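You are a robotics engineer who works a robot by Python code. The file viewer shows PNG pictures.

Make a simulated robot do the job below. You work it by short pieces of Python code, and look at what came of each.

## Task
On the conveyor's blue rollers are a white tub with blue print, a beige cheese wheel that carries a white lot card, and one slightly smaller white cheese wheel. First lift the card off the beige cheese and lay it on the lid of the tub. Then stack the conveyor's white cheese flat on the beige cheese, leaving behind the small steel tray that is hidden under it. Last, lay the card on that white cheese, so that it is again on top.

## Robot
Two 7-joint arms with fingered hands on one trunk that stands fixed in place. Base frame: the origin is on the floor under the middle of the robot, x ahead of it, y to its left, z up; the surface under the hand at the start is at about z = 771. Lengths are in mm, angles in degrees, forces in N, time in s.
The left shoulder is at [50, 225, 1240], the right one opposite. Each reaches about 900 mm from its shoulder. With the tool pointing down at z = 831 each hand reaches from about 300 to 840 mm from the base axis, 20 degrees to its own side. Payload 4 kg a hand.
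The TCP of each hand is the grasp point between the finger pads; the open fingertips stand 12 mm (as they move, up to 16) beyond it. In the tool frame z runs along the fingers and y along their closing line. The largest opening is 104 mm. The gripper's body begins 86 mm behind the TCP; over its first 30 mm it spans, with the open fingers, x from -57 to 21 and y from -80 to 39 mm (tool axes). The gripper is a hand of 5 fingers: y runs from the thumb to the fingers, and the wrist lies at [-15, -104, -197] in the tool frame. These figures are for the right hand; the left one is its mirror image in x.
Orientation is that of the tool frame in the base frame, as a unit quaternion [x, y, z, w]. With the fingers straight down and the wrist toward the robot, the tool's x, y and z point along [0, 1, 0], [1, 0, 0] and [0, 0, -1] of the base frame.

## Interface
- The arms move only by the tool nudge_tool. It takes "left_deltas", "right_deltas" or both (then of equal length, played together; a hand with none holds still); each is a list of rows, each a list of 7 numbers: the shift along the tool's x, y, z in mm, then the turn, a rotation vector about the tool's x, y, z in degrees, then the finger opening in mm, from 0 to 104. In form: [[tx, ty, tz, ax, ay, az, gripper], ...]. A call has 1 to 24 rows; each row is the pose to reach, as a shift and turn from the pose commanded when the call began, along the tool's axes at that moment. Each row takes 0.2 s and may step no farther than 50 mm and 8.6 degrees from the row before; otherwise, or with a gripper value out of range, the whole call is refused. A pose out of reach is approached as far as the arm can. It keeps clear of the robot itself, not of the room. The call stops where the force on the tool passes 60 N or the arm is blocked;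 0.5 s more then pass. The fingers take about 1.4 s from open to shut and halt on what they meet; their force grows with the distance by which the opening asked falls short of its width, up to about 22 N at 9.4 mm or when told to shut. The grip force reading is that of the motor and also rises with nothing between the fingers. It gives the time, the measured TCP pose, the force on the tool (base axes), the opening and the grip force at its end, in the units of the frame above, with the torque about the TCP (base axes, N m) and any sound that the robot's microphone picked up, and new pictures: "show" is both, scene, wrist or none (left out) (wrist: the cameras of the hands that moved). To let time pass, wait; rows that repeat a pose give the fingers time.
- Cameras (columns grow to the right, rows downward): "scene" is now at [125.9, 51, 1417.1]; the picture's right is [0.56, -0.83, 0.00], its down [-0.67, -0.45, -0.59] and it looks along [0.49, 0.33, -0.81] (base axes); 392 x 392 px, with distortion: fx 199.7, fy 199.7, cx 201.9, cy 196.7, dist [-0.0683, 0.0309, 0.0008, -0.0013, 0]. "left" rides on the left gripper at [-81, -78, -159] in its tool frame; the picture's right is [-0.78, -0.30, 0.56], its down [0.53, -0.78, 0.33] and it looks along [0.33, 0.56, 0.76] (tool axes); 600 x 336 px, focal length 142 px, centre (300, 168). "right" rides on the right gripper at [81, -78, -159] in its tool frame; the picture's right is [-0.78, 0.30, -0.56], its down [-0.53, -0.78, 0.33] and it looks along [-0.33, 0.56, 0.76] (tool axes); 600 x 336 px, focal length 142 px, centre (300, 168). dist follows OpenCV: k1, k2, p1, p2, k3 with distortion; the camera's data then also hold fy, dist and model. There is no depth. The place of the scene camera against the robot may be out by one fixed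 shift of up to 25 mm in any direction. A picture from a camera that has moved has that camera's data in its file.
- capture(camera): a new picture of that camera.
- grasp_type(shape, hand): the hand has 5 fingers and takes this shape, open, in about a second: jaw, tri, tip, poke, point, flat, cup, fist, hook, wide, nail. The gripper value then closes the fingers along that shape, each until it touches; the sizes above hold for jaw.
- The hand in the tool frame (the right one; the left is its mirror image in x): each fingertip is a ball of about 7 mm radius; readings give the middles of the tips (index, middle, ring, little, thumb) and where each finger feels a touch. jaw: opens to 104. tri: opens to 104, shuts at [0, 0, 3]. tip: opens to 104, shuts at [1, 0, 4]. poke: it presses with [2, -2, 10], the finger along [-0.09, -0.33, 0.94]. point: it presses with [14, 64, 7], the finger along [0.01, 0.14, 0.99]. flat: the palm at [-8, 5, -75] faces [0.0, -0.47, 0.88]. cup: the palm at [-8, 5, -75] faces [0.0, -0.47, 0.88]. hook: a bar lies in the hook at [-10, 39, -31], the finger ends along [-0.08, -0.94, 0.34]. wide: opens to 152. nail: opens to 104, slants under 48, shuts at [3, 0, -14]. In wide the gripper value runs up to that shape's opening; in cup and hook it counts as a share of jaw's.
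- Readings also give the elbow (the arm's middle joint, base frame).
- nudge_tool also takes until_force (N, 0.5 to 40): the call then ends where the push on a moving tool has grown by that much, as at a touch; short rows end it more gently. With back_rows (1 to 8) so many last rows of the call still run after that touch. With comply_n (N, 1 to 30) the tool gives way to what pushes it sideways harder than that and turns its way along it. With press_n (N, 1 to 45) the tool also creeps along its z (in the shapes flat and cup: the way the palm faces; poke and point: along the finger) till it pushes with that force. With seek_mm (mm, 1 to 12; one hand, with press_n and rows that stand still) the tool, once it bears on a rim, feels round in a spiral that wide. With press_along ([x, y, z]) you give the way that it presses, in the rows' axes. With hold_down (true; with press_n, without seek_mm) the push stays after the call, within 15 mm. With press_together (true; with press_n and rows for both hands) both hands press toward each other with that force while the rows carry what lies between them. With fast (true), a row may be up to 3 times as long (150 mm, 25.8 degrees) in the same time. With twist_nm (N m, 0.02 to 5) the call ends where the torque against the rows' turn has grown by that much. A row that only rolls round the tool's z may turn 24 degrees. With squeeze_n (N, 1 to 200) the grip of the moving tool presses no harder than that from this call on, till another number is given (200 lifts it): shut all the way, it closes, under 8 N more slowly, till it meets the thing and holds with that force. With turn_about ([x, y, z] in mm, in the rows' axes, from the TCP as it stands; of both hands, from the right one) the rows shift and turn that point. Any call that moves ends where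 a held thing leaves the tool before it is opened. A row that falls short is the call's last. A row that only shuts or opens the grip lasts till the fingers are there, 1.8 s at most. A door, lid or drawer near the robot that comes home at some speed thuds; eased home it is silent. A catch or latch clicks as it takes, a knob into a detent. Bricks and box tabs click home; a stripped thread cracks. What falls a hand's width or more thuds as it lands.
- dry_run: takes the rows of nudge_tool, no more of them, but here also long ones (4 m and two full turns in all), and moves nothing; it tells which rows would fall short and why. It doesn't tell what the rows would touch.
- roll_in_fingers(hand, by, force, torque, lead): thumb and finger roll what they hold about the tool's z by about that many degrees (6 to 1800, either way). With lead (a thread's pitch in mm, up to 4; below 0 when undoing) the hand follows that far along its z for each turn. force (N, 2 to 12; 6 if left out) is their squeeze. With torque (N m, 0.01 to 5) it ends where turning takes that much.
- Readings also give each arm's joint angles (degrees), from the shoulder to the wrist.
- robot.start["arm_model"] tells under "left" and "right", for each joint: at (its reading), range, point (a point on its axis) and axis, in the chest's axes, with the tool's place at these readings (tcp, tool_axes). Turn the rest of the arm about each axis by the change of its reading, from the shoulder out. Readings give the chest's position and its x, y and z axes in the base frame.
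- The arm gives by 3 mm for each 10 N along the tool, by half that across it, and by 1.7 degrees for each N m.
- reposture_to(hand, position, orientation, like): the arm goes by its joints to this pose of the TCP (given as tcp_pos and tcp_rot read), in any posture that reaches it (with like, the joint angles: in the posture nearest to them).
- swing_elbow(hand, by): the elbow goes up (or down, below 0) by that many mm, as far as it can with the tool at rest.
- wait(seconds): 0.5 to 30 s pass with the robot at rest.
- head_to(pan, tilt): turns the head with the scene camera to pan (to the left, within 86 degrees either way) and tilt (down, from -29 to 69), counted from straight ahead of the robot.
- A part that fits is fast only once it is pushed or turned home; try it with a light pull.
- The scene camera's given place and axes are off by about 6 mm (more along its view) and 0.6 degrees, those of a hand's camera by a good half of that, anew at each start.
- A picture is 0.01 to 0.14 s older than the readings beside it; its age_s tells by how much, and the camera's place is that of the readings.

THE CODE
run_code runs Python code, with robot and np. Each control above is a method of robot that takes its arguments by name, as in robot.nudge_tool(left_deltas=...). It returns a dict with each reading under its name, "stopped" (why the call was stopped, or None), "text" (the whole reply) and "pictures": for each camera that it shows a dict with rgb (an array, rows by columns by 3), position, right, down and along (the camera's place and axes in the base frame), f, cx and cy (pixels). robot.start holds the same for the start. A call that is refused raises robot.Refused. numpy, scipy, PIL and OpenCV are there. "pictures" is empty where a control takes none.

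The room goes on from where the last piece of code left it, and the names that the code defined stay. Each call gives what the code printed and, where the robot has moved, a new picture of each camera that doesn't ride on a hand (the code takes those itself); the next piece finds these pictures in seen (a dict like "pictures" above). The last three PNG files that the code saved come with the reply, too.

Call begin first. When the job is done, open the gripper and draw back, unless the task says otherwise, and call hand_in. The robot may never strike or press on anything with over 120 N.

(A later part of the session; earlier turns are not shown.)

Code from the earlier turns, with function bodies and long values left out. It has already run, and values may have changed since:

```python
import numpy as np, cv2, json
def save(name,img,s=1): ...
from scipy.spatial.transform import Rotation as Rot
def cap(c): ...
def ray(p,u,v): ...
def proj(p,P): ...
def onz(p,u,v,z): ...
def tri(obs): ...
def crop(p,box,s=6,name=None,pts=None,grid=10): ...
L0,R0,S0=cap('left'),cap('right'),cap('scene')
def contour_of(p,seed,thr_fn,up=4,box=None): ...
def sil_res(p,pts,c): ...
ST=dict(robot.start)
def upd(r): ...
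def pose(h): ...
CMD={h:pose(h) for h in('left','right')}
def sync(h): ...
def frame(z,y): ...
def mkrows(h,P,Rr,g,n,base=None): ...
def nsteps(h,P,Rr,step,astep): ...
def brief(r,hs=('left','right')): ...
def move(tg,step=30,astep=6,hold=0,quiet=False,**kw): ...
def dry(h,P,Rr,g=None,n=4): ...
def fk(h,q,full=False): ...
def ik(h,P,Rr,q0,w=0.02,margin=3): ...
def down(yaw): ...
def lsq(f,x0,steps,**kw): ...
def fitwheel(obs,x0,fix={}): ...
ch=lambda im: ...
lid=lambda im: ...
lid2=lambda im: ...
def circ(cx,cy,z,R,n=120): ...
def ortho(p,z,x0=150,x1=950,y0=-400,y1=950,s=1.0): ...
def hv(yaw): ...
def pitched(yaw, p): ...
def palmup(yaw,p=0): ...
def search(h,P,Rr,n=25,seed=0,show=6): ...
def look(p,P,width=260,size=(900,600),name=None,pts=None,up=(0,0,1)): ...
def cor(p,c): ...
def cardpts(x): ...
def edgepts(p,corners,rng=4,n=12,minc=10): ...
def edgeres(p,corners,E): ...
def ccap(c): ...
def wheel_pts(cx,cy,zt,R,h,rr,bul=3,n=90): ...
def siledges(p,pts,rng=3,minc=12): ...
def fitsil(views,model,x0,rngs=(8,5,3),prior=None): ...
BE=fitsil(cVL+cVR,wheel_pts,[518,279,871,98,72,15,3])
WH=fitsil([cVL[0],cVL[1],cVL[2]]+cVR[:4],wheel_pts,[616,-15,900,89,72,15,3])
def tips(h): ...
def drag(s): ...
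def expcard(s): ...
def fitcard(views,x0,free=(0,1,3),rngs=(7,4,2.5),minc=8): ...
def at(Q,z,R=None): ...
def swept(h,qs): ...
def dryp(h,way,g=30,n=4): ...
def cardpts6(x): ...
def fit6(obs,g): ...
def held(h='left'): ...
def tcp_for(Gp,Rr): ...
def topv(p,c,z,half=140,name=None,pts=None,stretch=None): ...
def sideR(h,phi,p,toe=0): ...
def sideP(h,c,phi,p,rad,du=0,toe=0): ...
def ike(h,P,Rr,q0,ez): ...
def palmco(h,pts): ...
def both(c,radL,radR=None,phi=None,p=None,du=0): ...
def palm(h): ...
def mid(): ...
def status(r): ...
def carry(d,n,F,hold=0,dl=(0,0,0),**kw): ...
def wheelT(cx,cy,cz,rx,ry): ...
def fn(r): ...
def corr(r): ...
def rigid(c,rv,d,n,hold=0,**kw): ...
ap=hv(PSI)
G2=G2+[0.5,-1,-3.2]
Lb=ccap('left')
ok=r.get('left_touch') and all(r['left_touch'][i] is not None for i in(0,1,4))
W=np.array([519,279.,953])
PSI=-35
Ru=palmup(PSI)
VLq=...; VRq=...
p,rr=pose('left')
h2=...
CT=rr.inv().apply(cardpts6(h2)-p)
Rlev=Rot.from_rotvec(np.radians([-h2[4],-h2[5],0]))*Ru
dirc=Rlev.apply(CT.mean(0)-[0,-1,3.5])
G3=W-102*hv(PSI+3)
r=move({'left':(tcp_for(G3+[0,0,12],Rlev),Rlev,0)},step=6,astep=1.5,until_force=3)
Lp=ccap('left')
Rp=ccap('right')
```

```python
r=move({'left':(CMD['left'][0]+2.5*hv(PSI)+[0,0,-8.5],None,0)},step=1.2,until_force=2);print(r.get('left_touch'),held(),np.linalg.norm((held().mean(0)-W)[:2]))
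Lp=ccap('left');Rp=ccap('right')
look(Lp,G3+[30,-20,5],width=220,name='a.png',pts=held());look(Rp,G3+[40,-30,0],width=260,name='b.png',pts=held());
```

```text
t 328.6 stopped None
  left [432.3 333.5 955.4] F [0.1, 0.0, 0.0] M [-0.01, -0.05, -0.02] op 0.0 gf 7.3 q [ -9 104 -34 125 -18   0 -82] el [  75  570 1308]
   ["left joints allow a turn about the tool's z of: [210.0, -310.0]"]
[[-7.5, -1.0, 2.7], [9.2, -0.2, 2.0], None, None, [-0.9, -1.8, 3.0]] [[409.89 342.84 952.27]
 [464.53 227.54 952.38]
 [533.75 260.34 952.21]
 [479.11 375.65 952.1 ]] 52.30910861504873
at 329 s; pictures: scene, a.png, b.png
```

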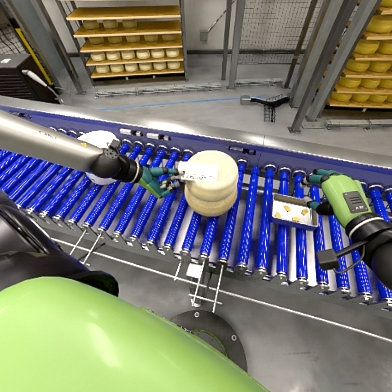

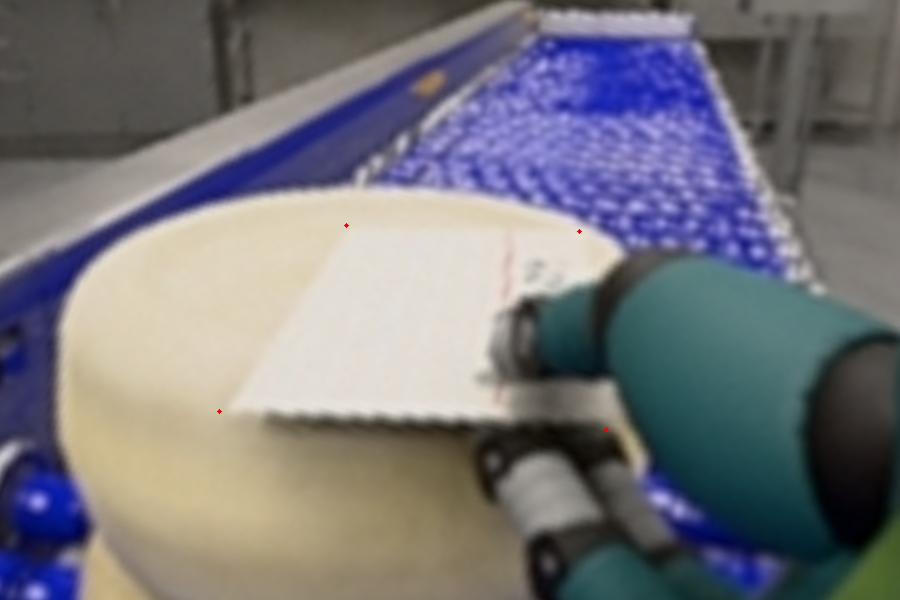

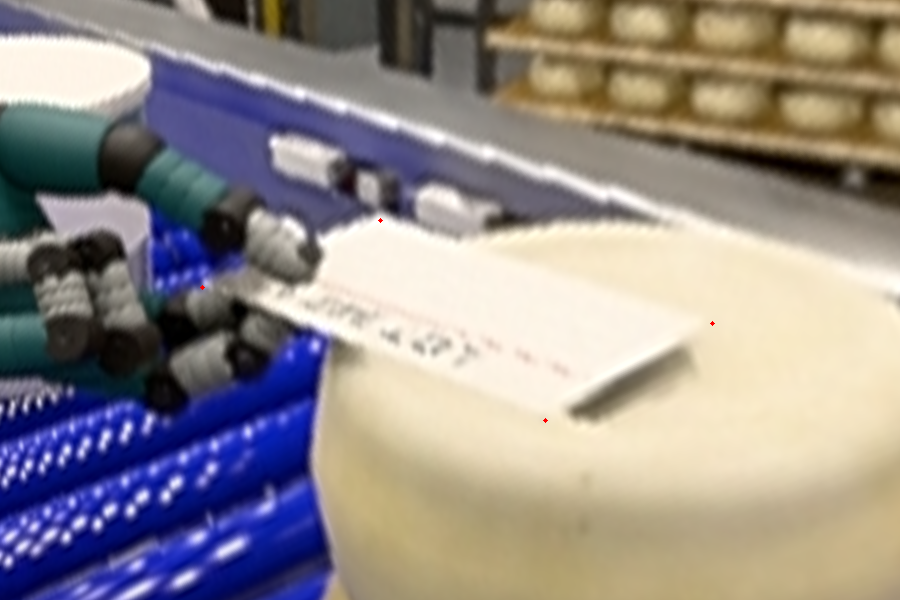

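```python
move({'left':(CMD['left'][0]+[0,0,-1],None,0)},step=1,quiet=True)
for g in(6,14,24):
    r=move({'left':(None,None,g)},quiet=True);print(g,r['left_opening'],r.get('left_touch'))
if not r.get('left_touch'):
    r=move({'left':(CMD['left'][0]-52*hv(PSI),None,24)},step=5,until_force=3)
Lp=ccap('left');Rp=ccap('right')
look(Lp,G3+[30,-20,5],width=220,name='a.png');look(Rp,G3+[40,-30,0],width=260,name='b.png');
```

```text
6 5.4 None
14 13.9 None
24 23.5 None
t 334.3 stopped None
  left [390.3 362.4 953.8] F [-0.5, -0.1, -0.1] M [0.01, -0.02, 0.0] op 24.0 gf 0.0 q [ 28 105 -73 126 -17   6 -90] el [  22  566 1310]
   ["left joints allow a turn about the tool's z of: [170.0, -360.0]"]
at 334 s; pictures: scene, a.png, b.png
```

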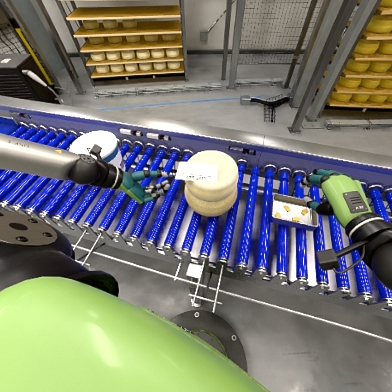

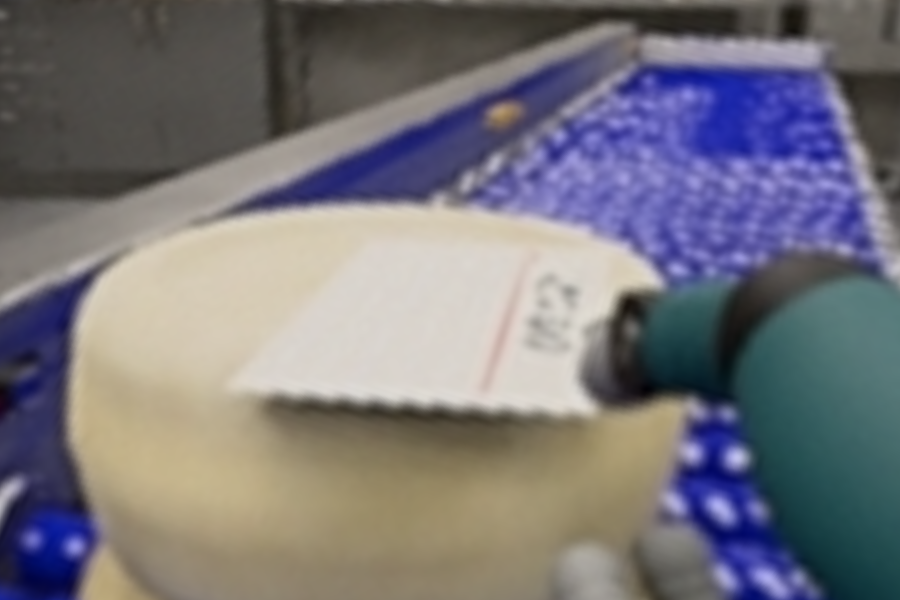

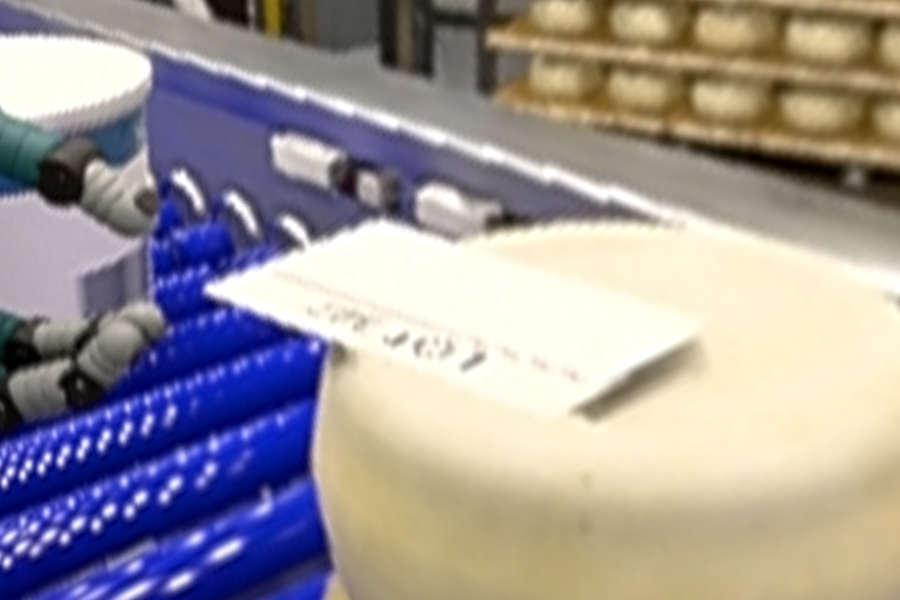

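```python
move({'left':([400,400,1110],palmup(-35),24)},step=20,quiet=True)
tp=np.array([480,400,1100.]);Rd=pitched(-10,80)
q,e,el=ike('left',tp,Rd,[80,100,-90,120,80,-45,20],1260);print(q,e)
swept('left',np.linspace(ST['left_joint angles'],q,6))
assert e<1 and min(fk('left',qq)[0][2] for qq in np.linspace(ST['left_joint angles'],q,9))>1040
r=upd(robot.reposture_to(hand='left',position=list(map(float,tp)),orientation=list(map(float,Rd.as_quat())),like=list(map(float,q))));brief(r,['left']);sync('left')
upd(robot.grasp_type(shape='flat',hand='left'));move({'left':([470,380,1050],pitched(0,85),0)},step=15,hold=2)
Lp=ccap('left');Rp=ccap('right')
c6=fitcard([Lp,Rp],[471,302,952.5,115,127.6,76.6],minc=5)
topv(Lp,W,952.5,name='a.png',pts=np.r_[cardpts(c6),circ(W[0],W[1],952,76,40)])
```

```text
[ 50.55  94.72 -45.89 121.32  77.51 -48.27  24.3 ] 4.1165697192549235e-13
[ 36 124 -63 129  -9  21 -86] tcp [ 400.  400. 1109.] el [ -49.  526. 1391.] wr [ 230.  500. 1214.]
[ 39 118 -60 127   8   7 -64] tcp [ 462.  441. 1143.] el [ -36.  543. 1362.] wr [ 257.  490. 1219.]
[ 42 112 -56 126  26  -7 -42] tcp [ 493.  477. 1149.] el [ -20.  556. 1334.] wr [ 283.  479. 1228.]
[ 45 106 -53 124  43 -21 -20] tcp [ 502.  485. 1131.] el [  -1.  566. 1308.] wr [ 307.  466. 1240.]
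[ 48 101 -49 123  60 -34   2] tcp [ 497.  457. 1109.] el [  22.  572. 1283.] wr [ 329.  453. 1257.]
[ 51  95 -46 121  78 -48  24] tcp [ 480.  400. 1100.] el [  47.  575. 1260.] wr [ 348.  439. 1276.]
t 339.4 stopped None
  left [ 479.6  398.4 1100.5] F [-0.3, 0.3, -0.3] M [-0.01, -0.01, -0.03] op 24.0 gf 0.1 q [ 47  95 -43 121  78 -48  24] el [  46  574 1264]
t 341.7 stopped None
  left [ 471.4  382.4 1050.5] F [0.1, 0.9, 0.0] M [-0.02, -0.03, -0.03] op 96.1 gf 0.1 q [ 44  90 -45 126  61 -57  45] el [  73  575 1234]
   ["left joints allow a turn about the tool's z of: [210.0, -120.0]"]
card [474.   303.33 952.5  116.32 127.6   76.6 ] res 0.22 [51, 62]
at 342 s; pictures: scene, a.png
```

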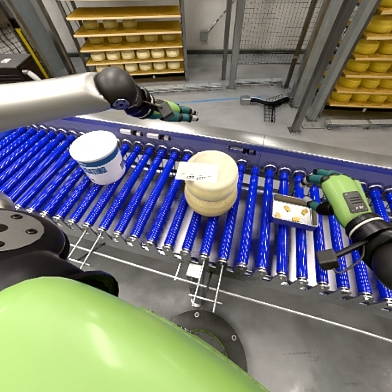

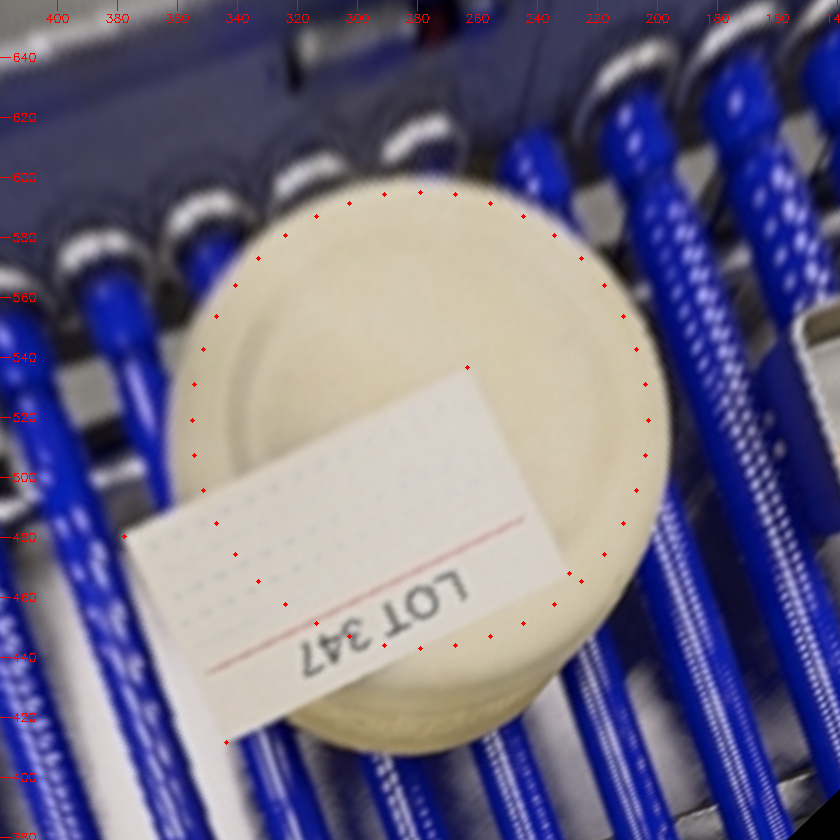

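```python
mt=np.array(ST['left_fingertips'][1]);Rf=pitched(0,80);dn=list(map(float,Rf.inv().apply([0,0,-1])))
Q=np.array([486,297,0.]);d=np.array([518,279,0])-[c6[0],c6[1],0]
move({'left':(at(Q,1010),Rf,0)},step=20,quiet=True)
move({'left':(at(Q,967),Rf,0)},step=10,quiet=True);print(tips('left'))
r=move({'left':(at(Q,949),Rf,0)},step=1,until_force=2.0,quiet=True);print(r.get('left_touch'),tips('left')[1])
r=move({'left':(None,Rf,0)},hold=2,press_n=3,press_along=dn,quiet=True);t0=tips('left')[1];print(r.get('left_touch'),t0)
r=move({'left':(CMD['left'][0]+d*.6,Rf,0)},step=2.5,press_n=3,press_along=dn);print(r.get('left_touch'),tips('left')[1])
Lp=ccap('left');Rp=ccap('right');g=c6.copy();g[:2]+=(tips('left')[1]-t0)[:2];c7=fitcard([Lp,Rp],g,minc=5)
look(Rp,W,width=260,name='a.png',pts=cardpts(c7));
```

```text
OFF left 29.4 1.1
t 343.4 stopped None
  left [401.9 305.4 987. ] F [0.0, 0.0, 0.1] M [-0.03, 0.02, -0.01] op 96.1 gf 0.2 q [ 35  90 -54 144  30 -58  73] el [  69  576 1235]
   ['left hand out of reach, approached as far as the arm can: row 7 (row 7: joint 4 at its end (1 is at the shoulder); short by 10.0 mm and 0.0 degrees)', "left joints allow a turn about the tool's z of: [240.0, 0.0]"]
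[[475.17 274.81 971.64]
 [486.32 297.73 967.46]
 [476.99 319.8  971.35]
 [452.91 341.37 978.66]
 [432.41 245.52 986.27]]
t 347.9 stopped stopped in row 11 (left hand): the force on the tool changed by as much as was asked; the commanded pose now lies on the row's line, as far along as the tool got
  left [386.6 286.2 920. ] F [0.1, -0.1, 1.0] M [0.04, -0.08, -0.01] op 96.1 gf 0.1 q [ 26  84 -61 143   9 -58  82] el [  82  572 1196]
   ["left joints allow a turn about the tool's z of: [30.0, -60.0]", "stopped in row 11 (left hand): the force on the tool changed by as much as was asked; the commanded pose now lies on the row's line, as far along as the tool got"]
[None, [11.0, 105.0, -13.8], None, None, None] [486.78 297.14 959.31]
[None, [10.5, 106.5, -15.4], None, None, None] [487.56 296.2  958.86]
t 351.9 stopped None
  left [410.5 272.  921.4] F [-0.7, 0.3, 3.0] M [0.01, -0.38, 0.02] op 96.1 gf 0.0 q [ 29  77 -59 140  13 -63  77] el [ 104  564 1163]
   ["left joints allow a turn about the tool's z of: [40.0, -90.0]"]
[None, [10.5, 104.1, -13.0], None, None, None] [510.44 281.47 958.32]
card [494.57 286.46 952.5  117.35 127.6   76.6 ] res 0.19 [18, 27]
at 352 s; pictures: scene, a.png
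```

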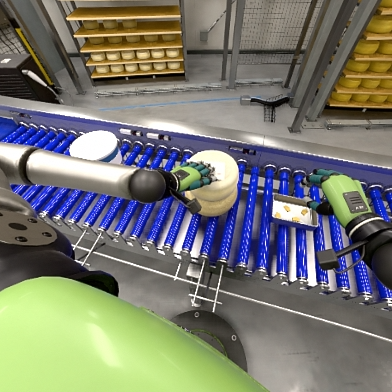

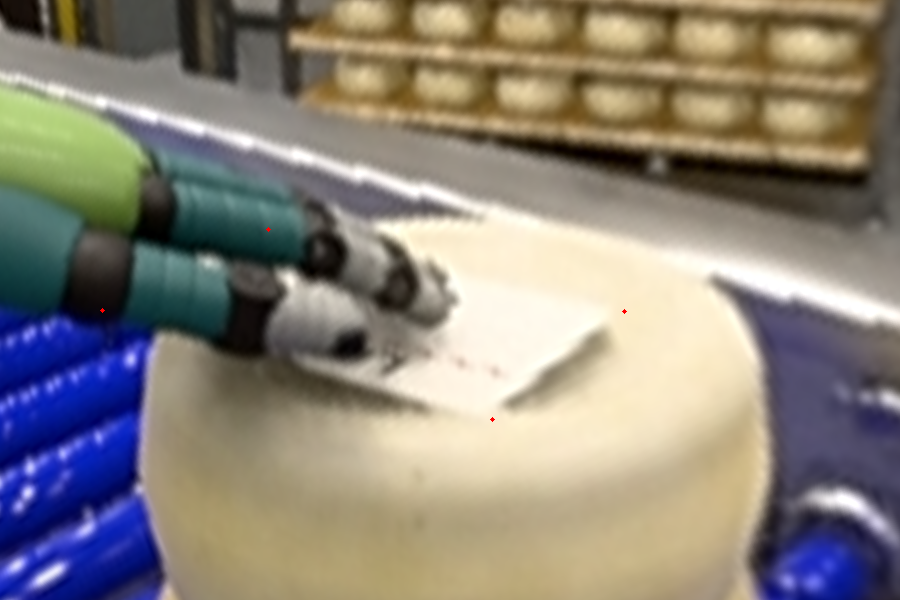

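```python
r=move({'left':(CMD['left'][0]+[22,-9,0],Rf,0)},step=2.5,press_n=3,press_along=dn);print(r.get('left_touch'),tips('left')[1])
move({'left':(CMD['left'][0]+[0,0,12],Rf,0)},step=2,quiet=True);sync('left')
move({'left':(CMD['left'][0]+[20,20,50],Rf,0)},step=12,quiet=True)
move({'left':([520,370,1060],down(10),0)},step=20)
Lp=ccap('left');Rp=ccap('right')
c8=fitcard([Lp,Rp],[517,278,953.5,117,127.6,76.6],minc=5)
topv(Lp,W,953.5,name='a.png',pts=np.r_[cardpts(c8),circ(W[0],W[1],952,76,40)]);look(Rp,W-[0,0,55],width=340,name='b.png');
```

```text
t 354.4 stopped None
  left [433.  262.2 920.5] F [0.2, 0.6, 0.4] M [0.03, 0.01, 0.02] op 96.1 gf 0.1 q [ 31  73 -58 136  17 -64  73] el [ 121  555 1143]
   ["left joints allow a turn about the tool's z of: [250.0, -90.0]"]
None [537.55 273.18 960.6 ]
t 359.3 stopped None
  left [ 518.7  369.5 1061.2] F [-0.9, -0.3, -0.2] M [-0.01, 0.0, 0.01] op 96.1 gf 0.2 q [ 54  73 -45 117  58 -79  49] el [ 152  552 1178]
   ["left joints allow a turn about the tool's z of: [200.0, -130.0]"]
card [515.59 280.   953.5  117.75 127.6   76.6 ] res 0.11 [64, 45]
at 359 s; pictures: scene, a.png, b.png
```

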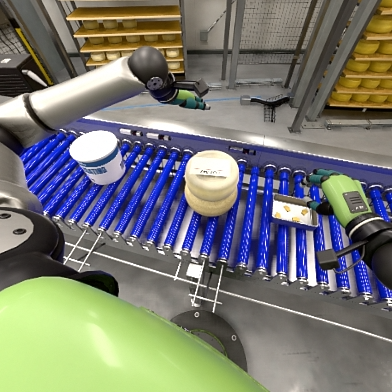

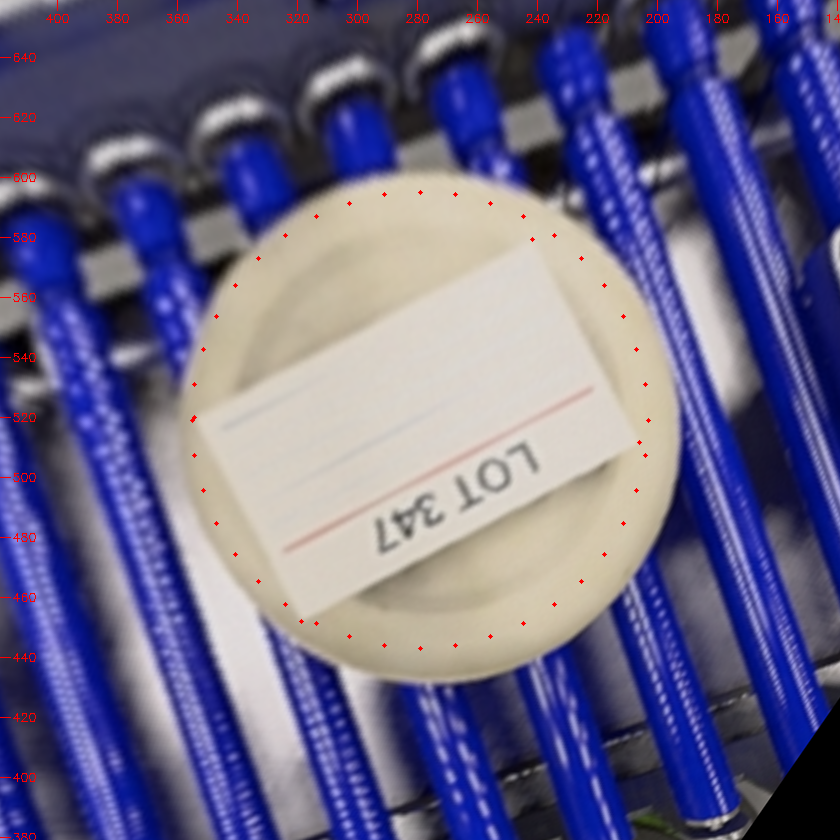

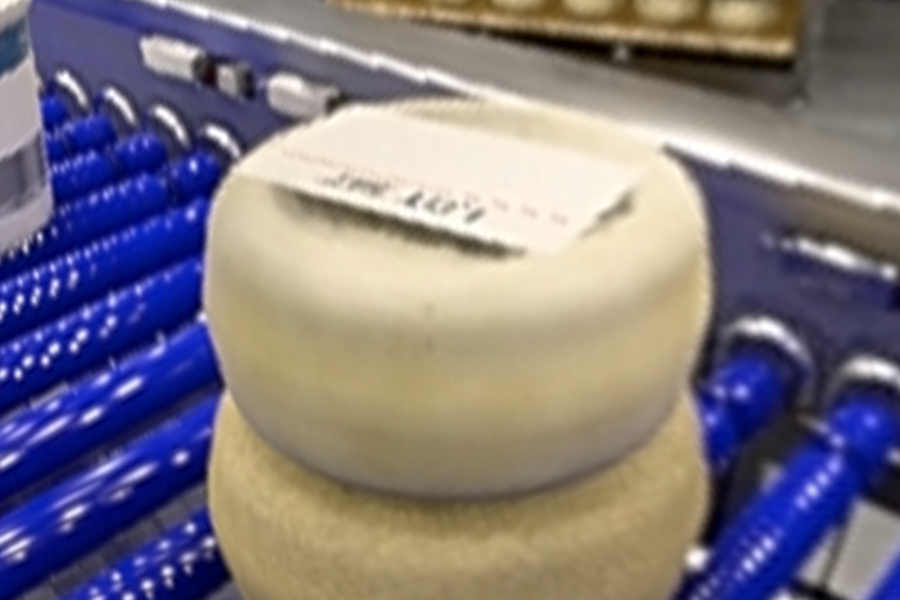

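```python
Rt_=ccap('right')
move({'left':([430,470,1170],down(20),0),'right':([520,-170,1160],pitched(25,75),104)},step=25,quiet=True)
upd(robot.grasp_type(shape='jaw',hand='left'));move({'left':(None,None,104)},quiet=True)
r=upd(robot.wait(seconds=3));brief(r)
Lp,Rp,S=ccap('left'),ccap('right'),cap('scene')
W9=fitsil([Lp,Rp,Rt_],lambda x,y,z:wheel_pts(x,y,z,*WH[3:]),[519,279,952],rngs=(4,3))
B9=fitsil([Lp,Rp,Rt_],lambda x,y,z:wheel_pts(x,y,z,*BE[3:]),BE[:3],rngs=(3,2))
topv(Rp,[615,-17,0],817,name='a.png',pts=[[550.6,40.9,817],[607.2,-106,817]])
save('b.png',np.vstack([crop(S0,(50,110,350,250),4,grid=0),crop(S,(50,110,350,250),4,grid=0)]))
```

```text
t 366.2 stopped None
  left [ 427.   469.9 1170.5] F [1.0, -0.5, 0.2] M [0.02, 0.05, 0.01] op 97.5 gf 0.1 q [ 57  97 -36 120  78 -80  46] el [  35  576 1267]
  right [ 519.4 -170.  1159.9] F [-0.2, -0.2, 0.3] M [-0.03, 0.05, 0.01] op 104.2 gf 0.0 q [ 85  62 -68 125  65 -65  42] el [ 232 -526 1229]
[520.82 275.05 953.24] 0.6343548501250011 [70, 66, 72]
[521.   276.41 864.72] 0.44437689384193513 [40, 49, 48]
at 367 s; pictures: scene, a.png, b.png
```

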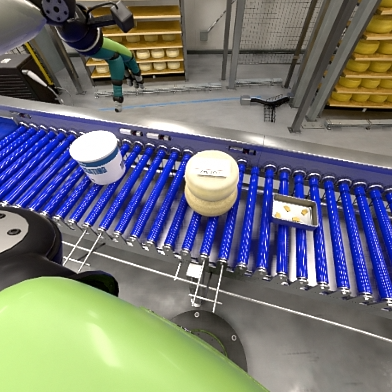

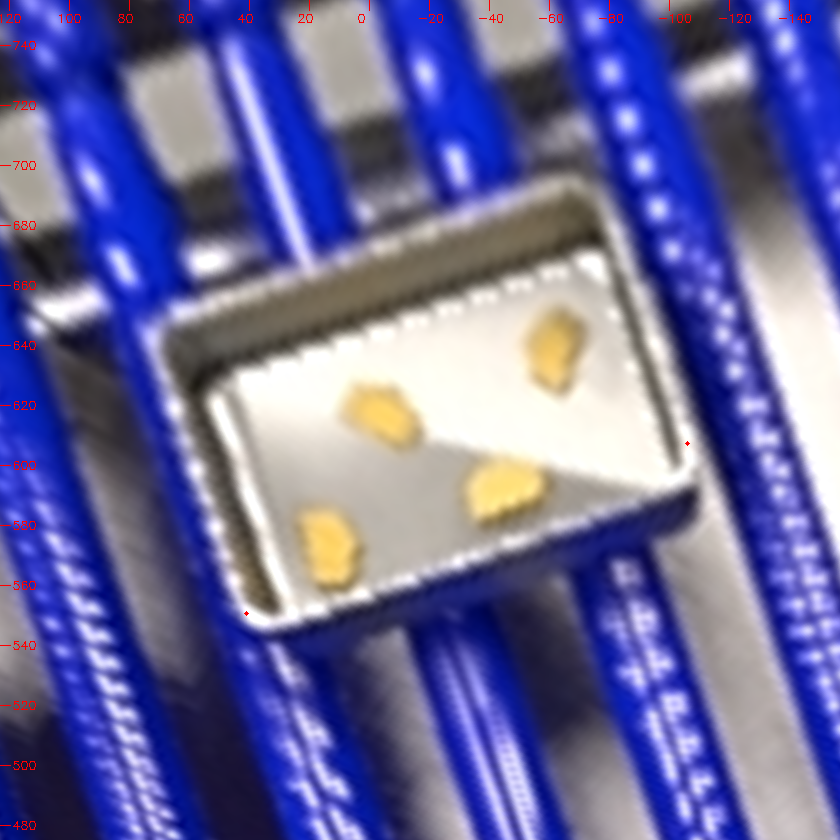

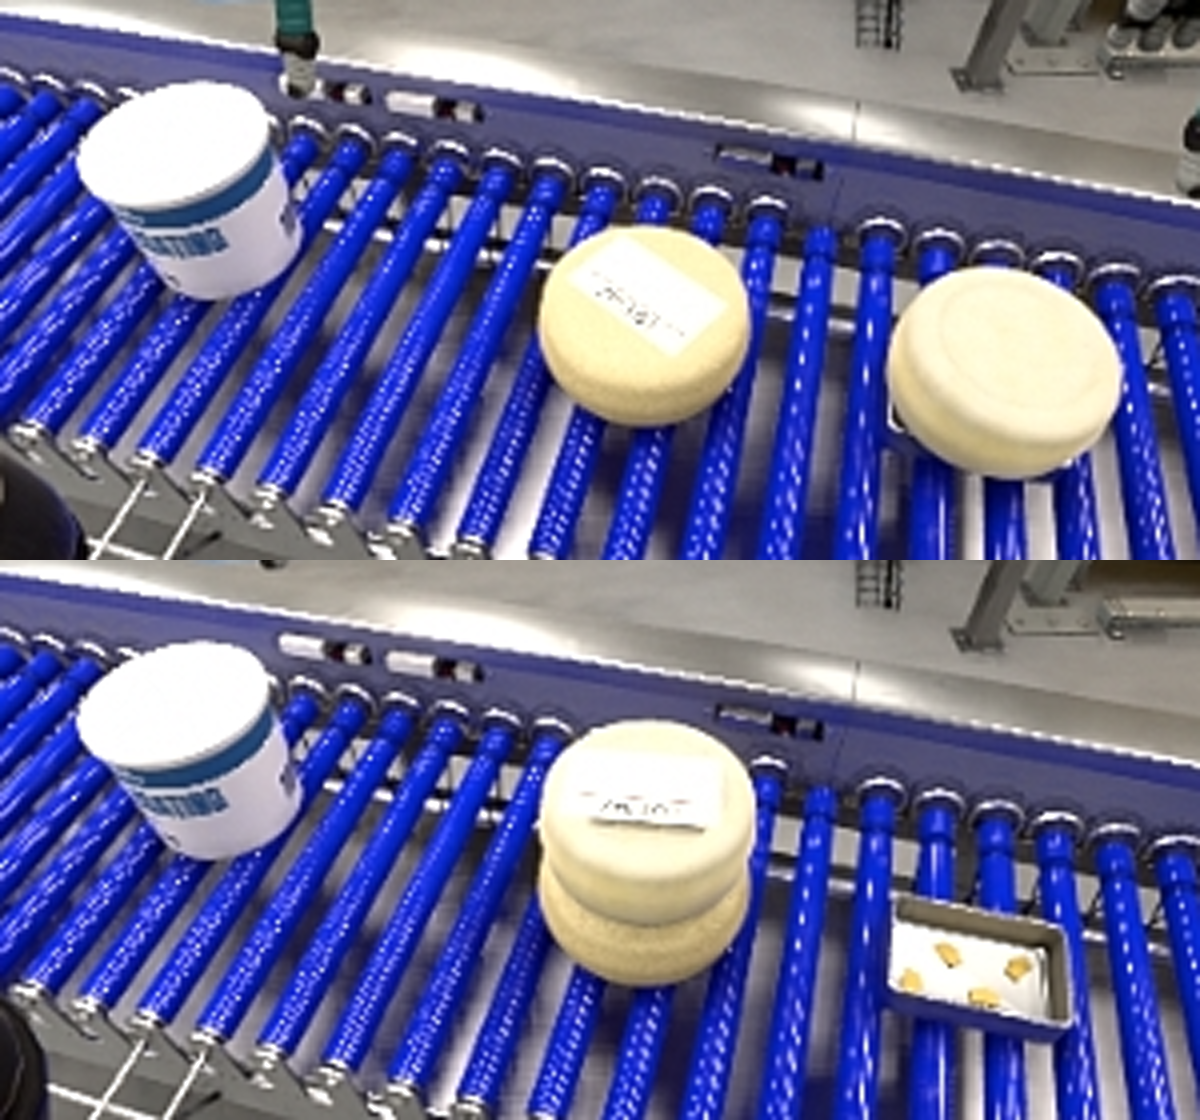

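Request:
hand_in()

```text
Handed in.
```

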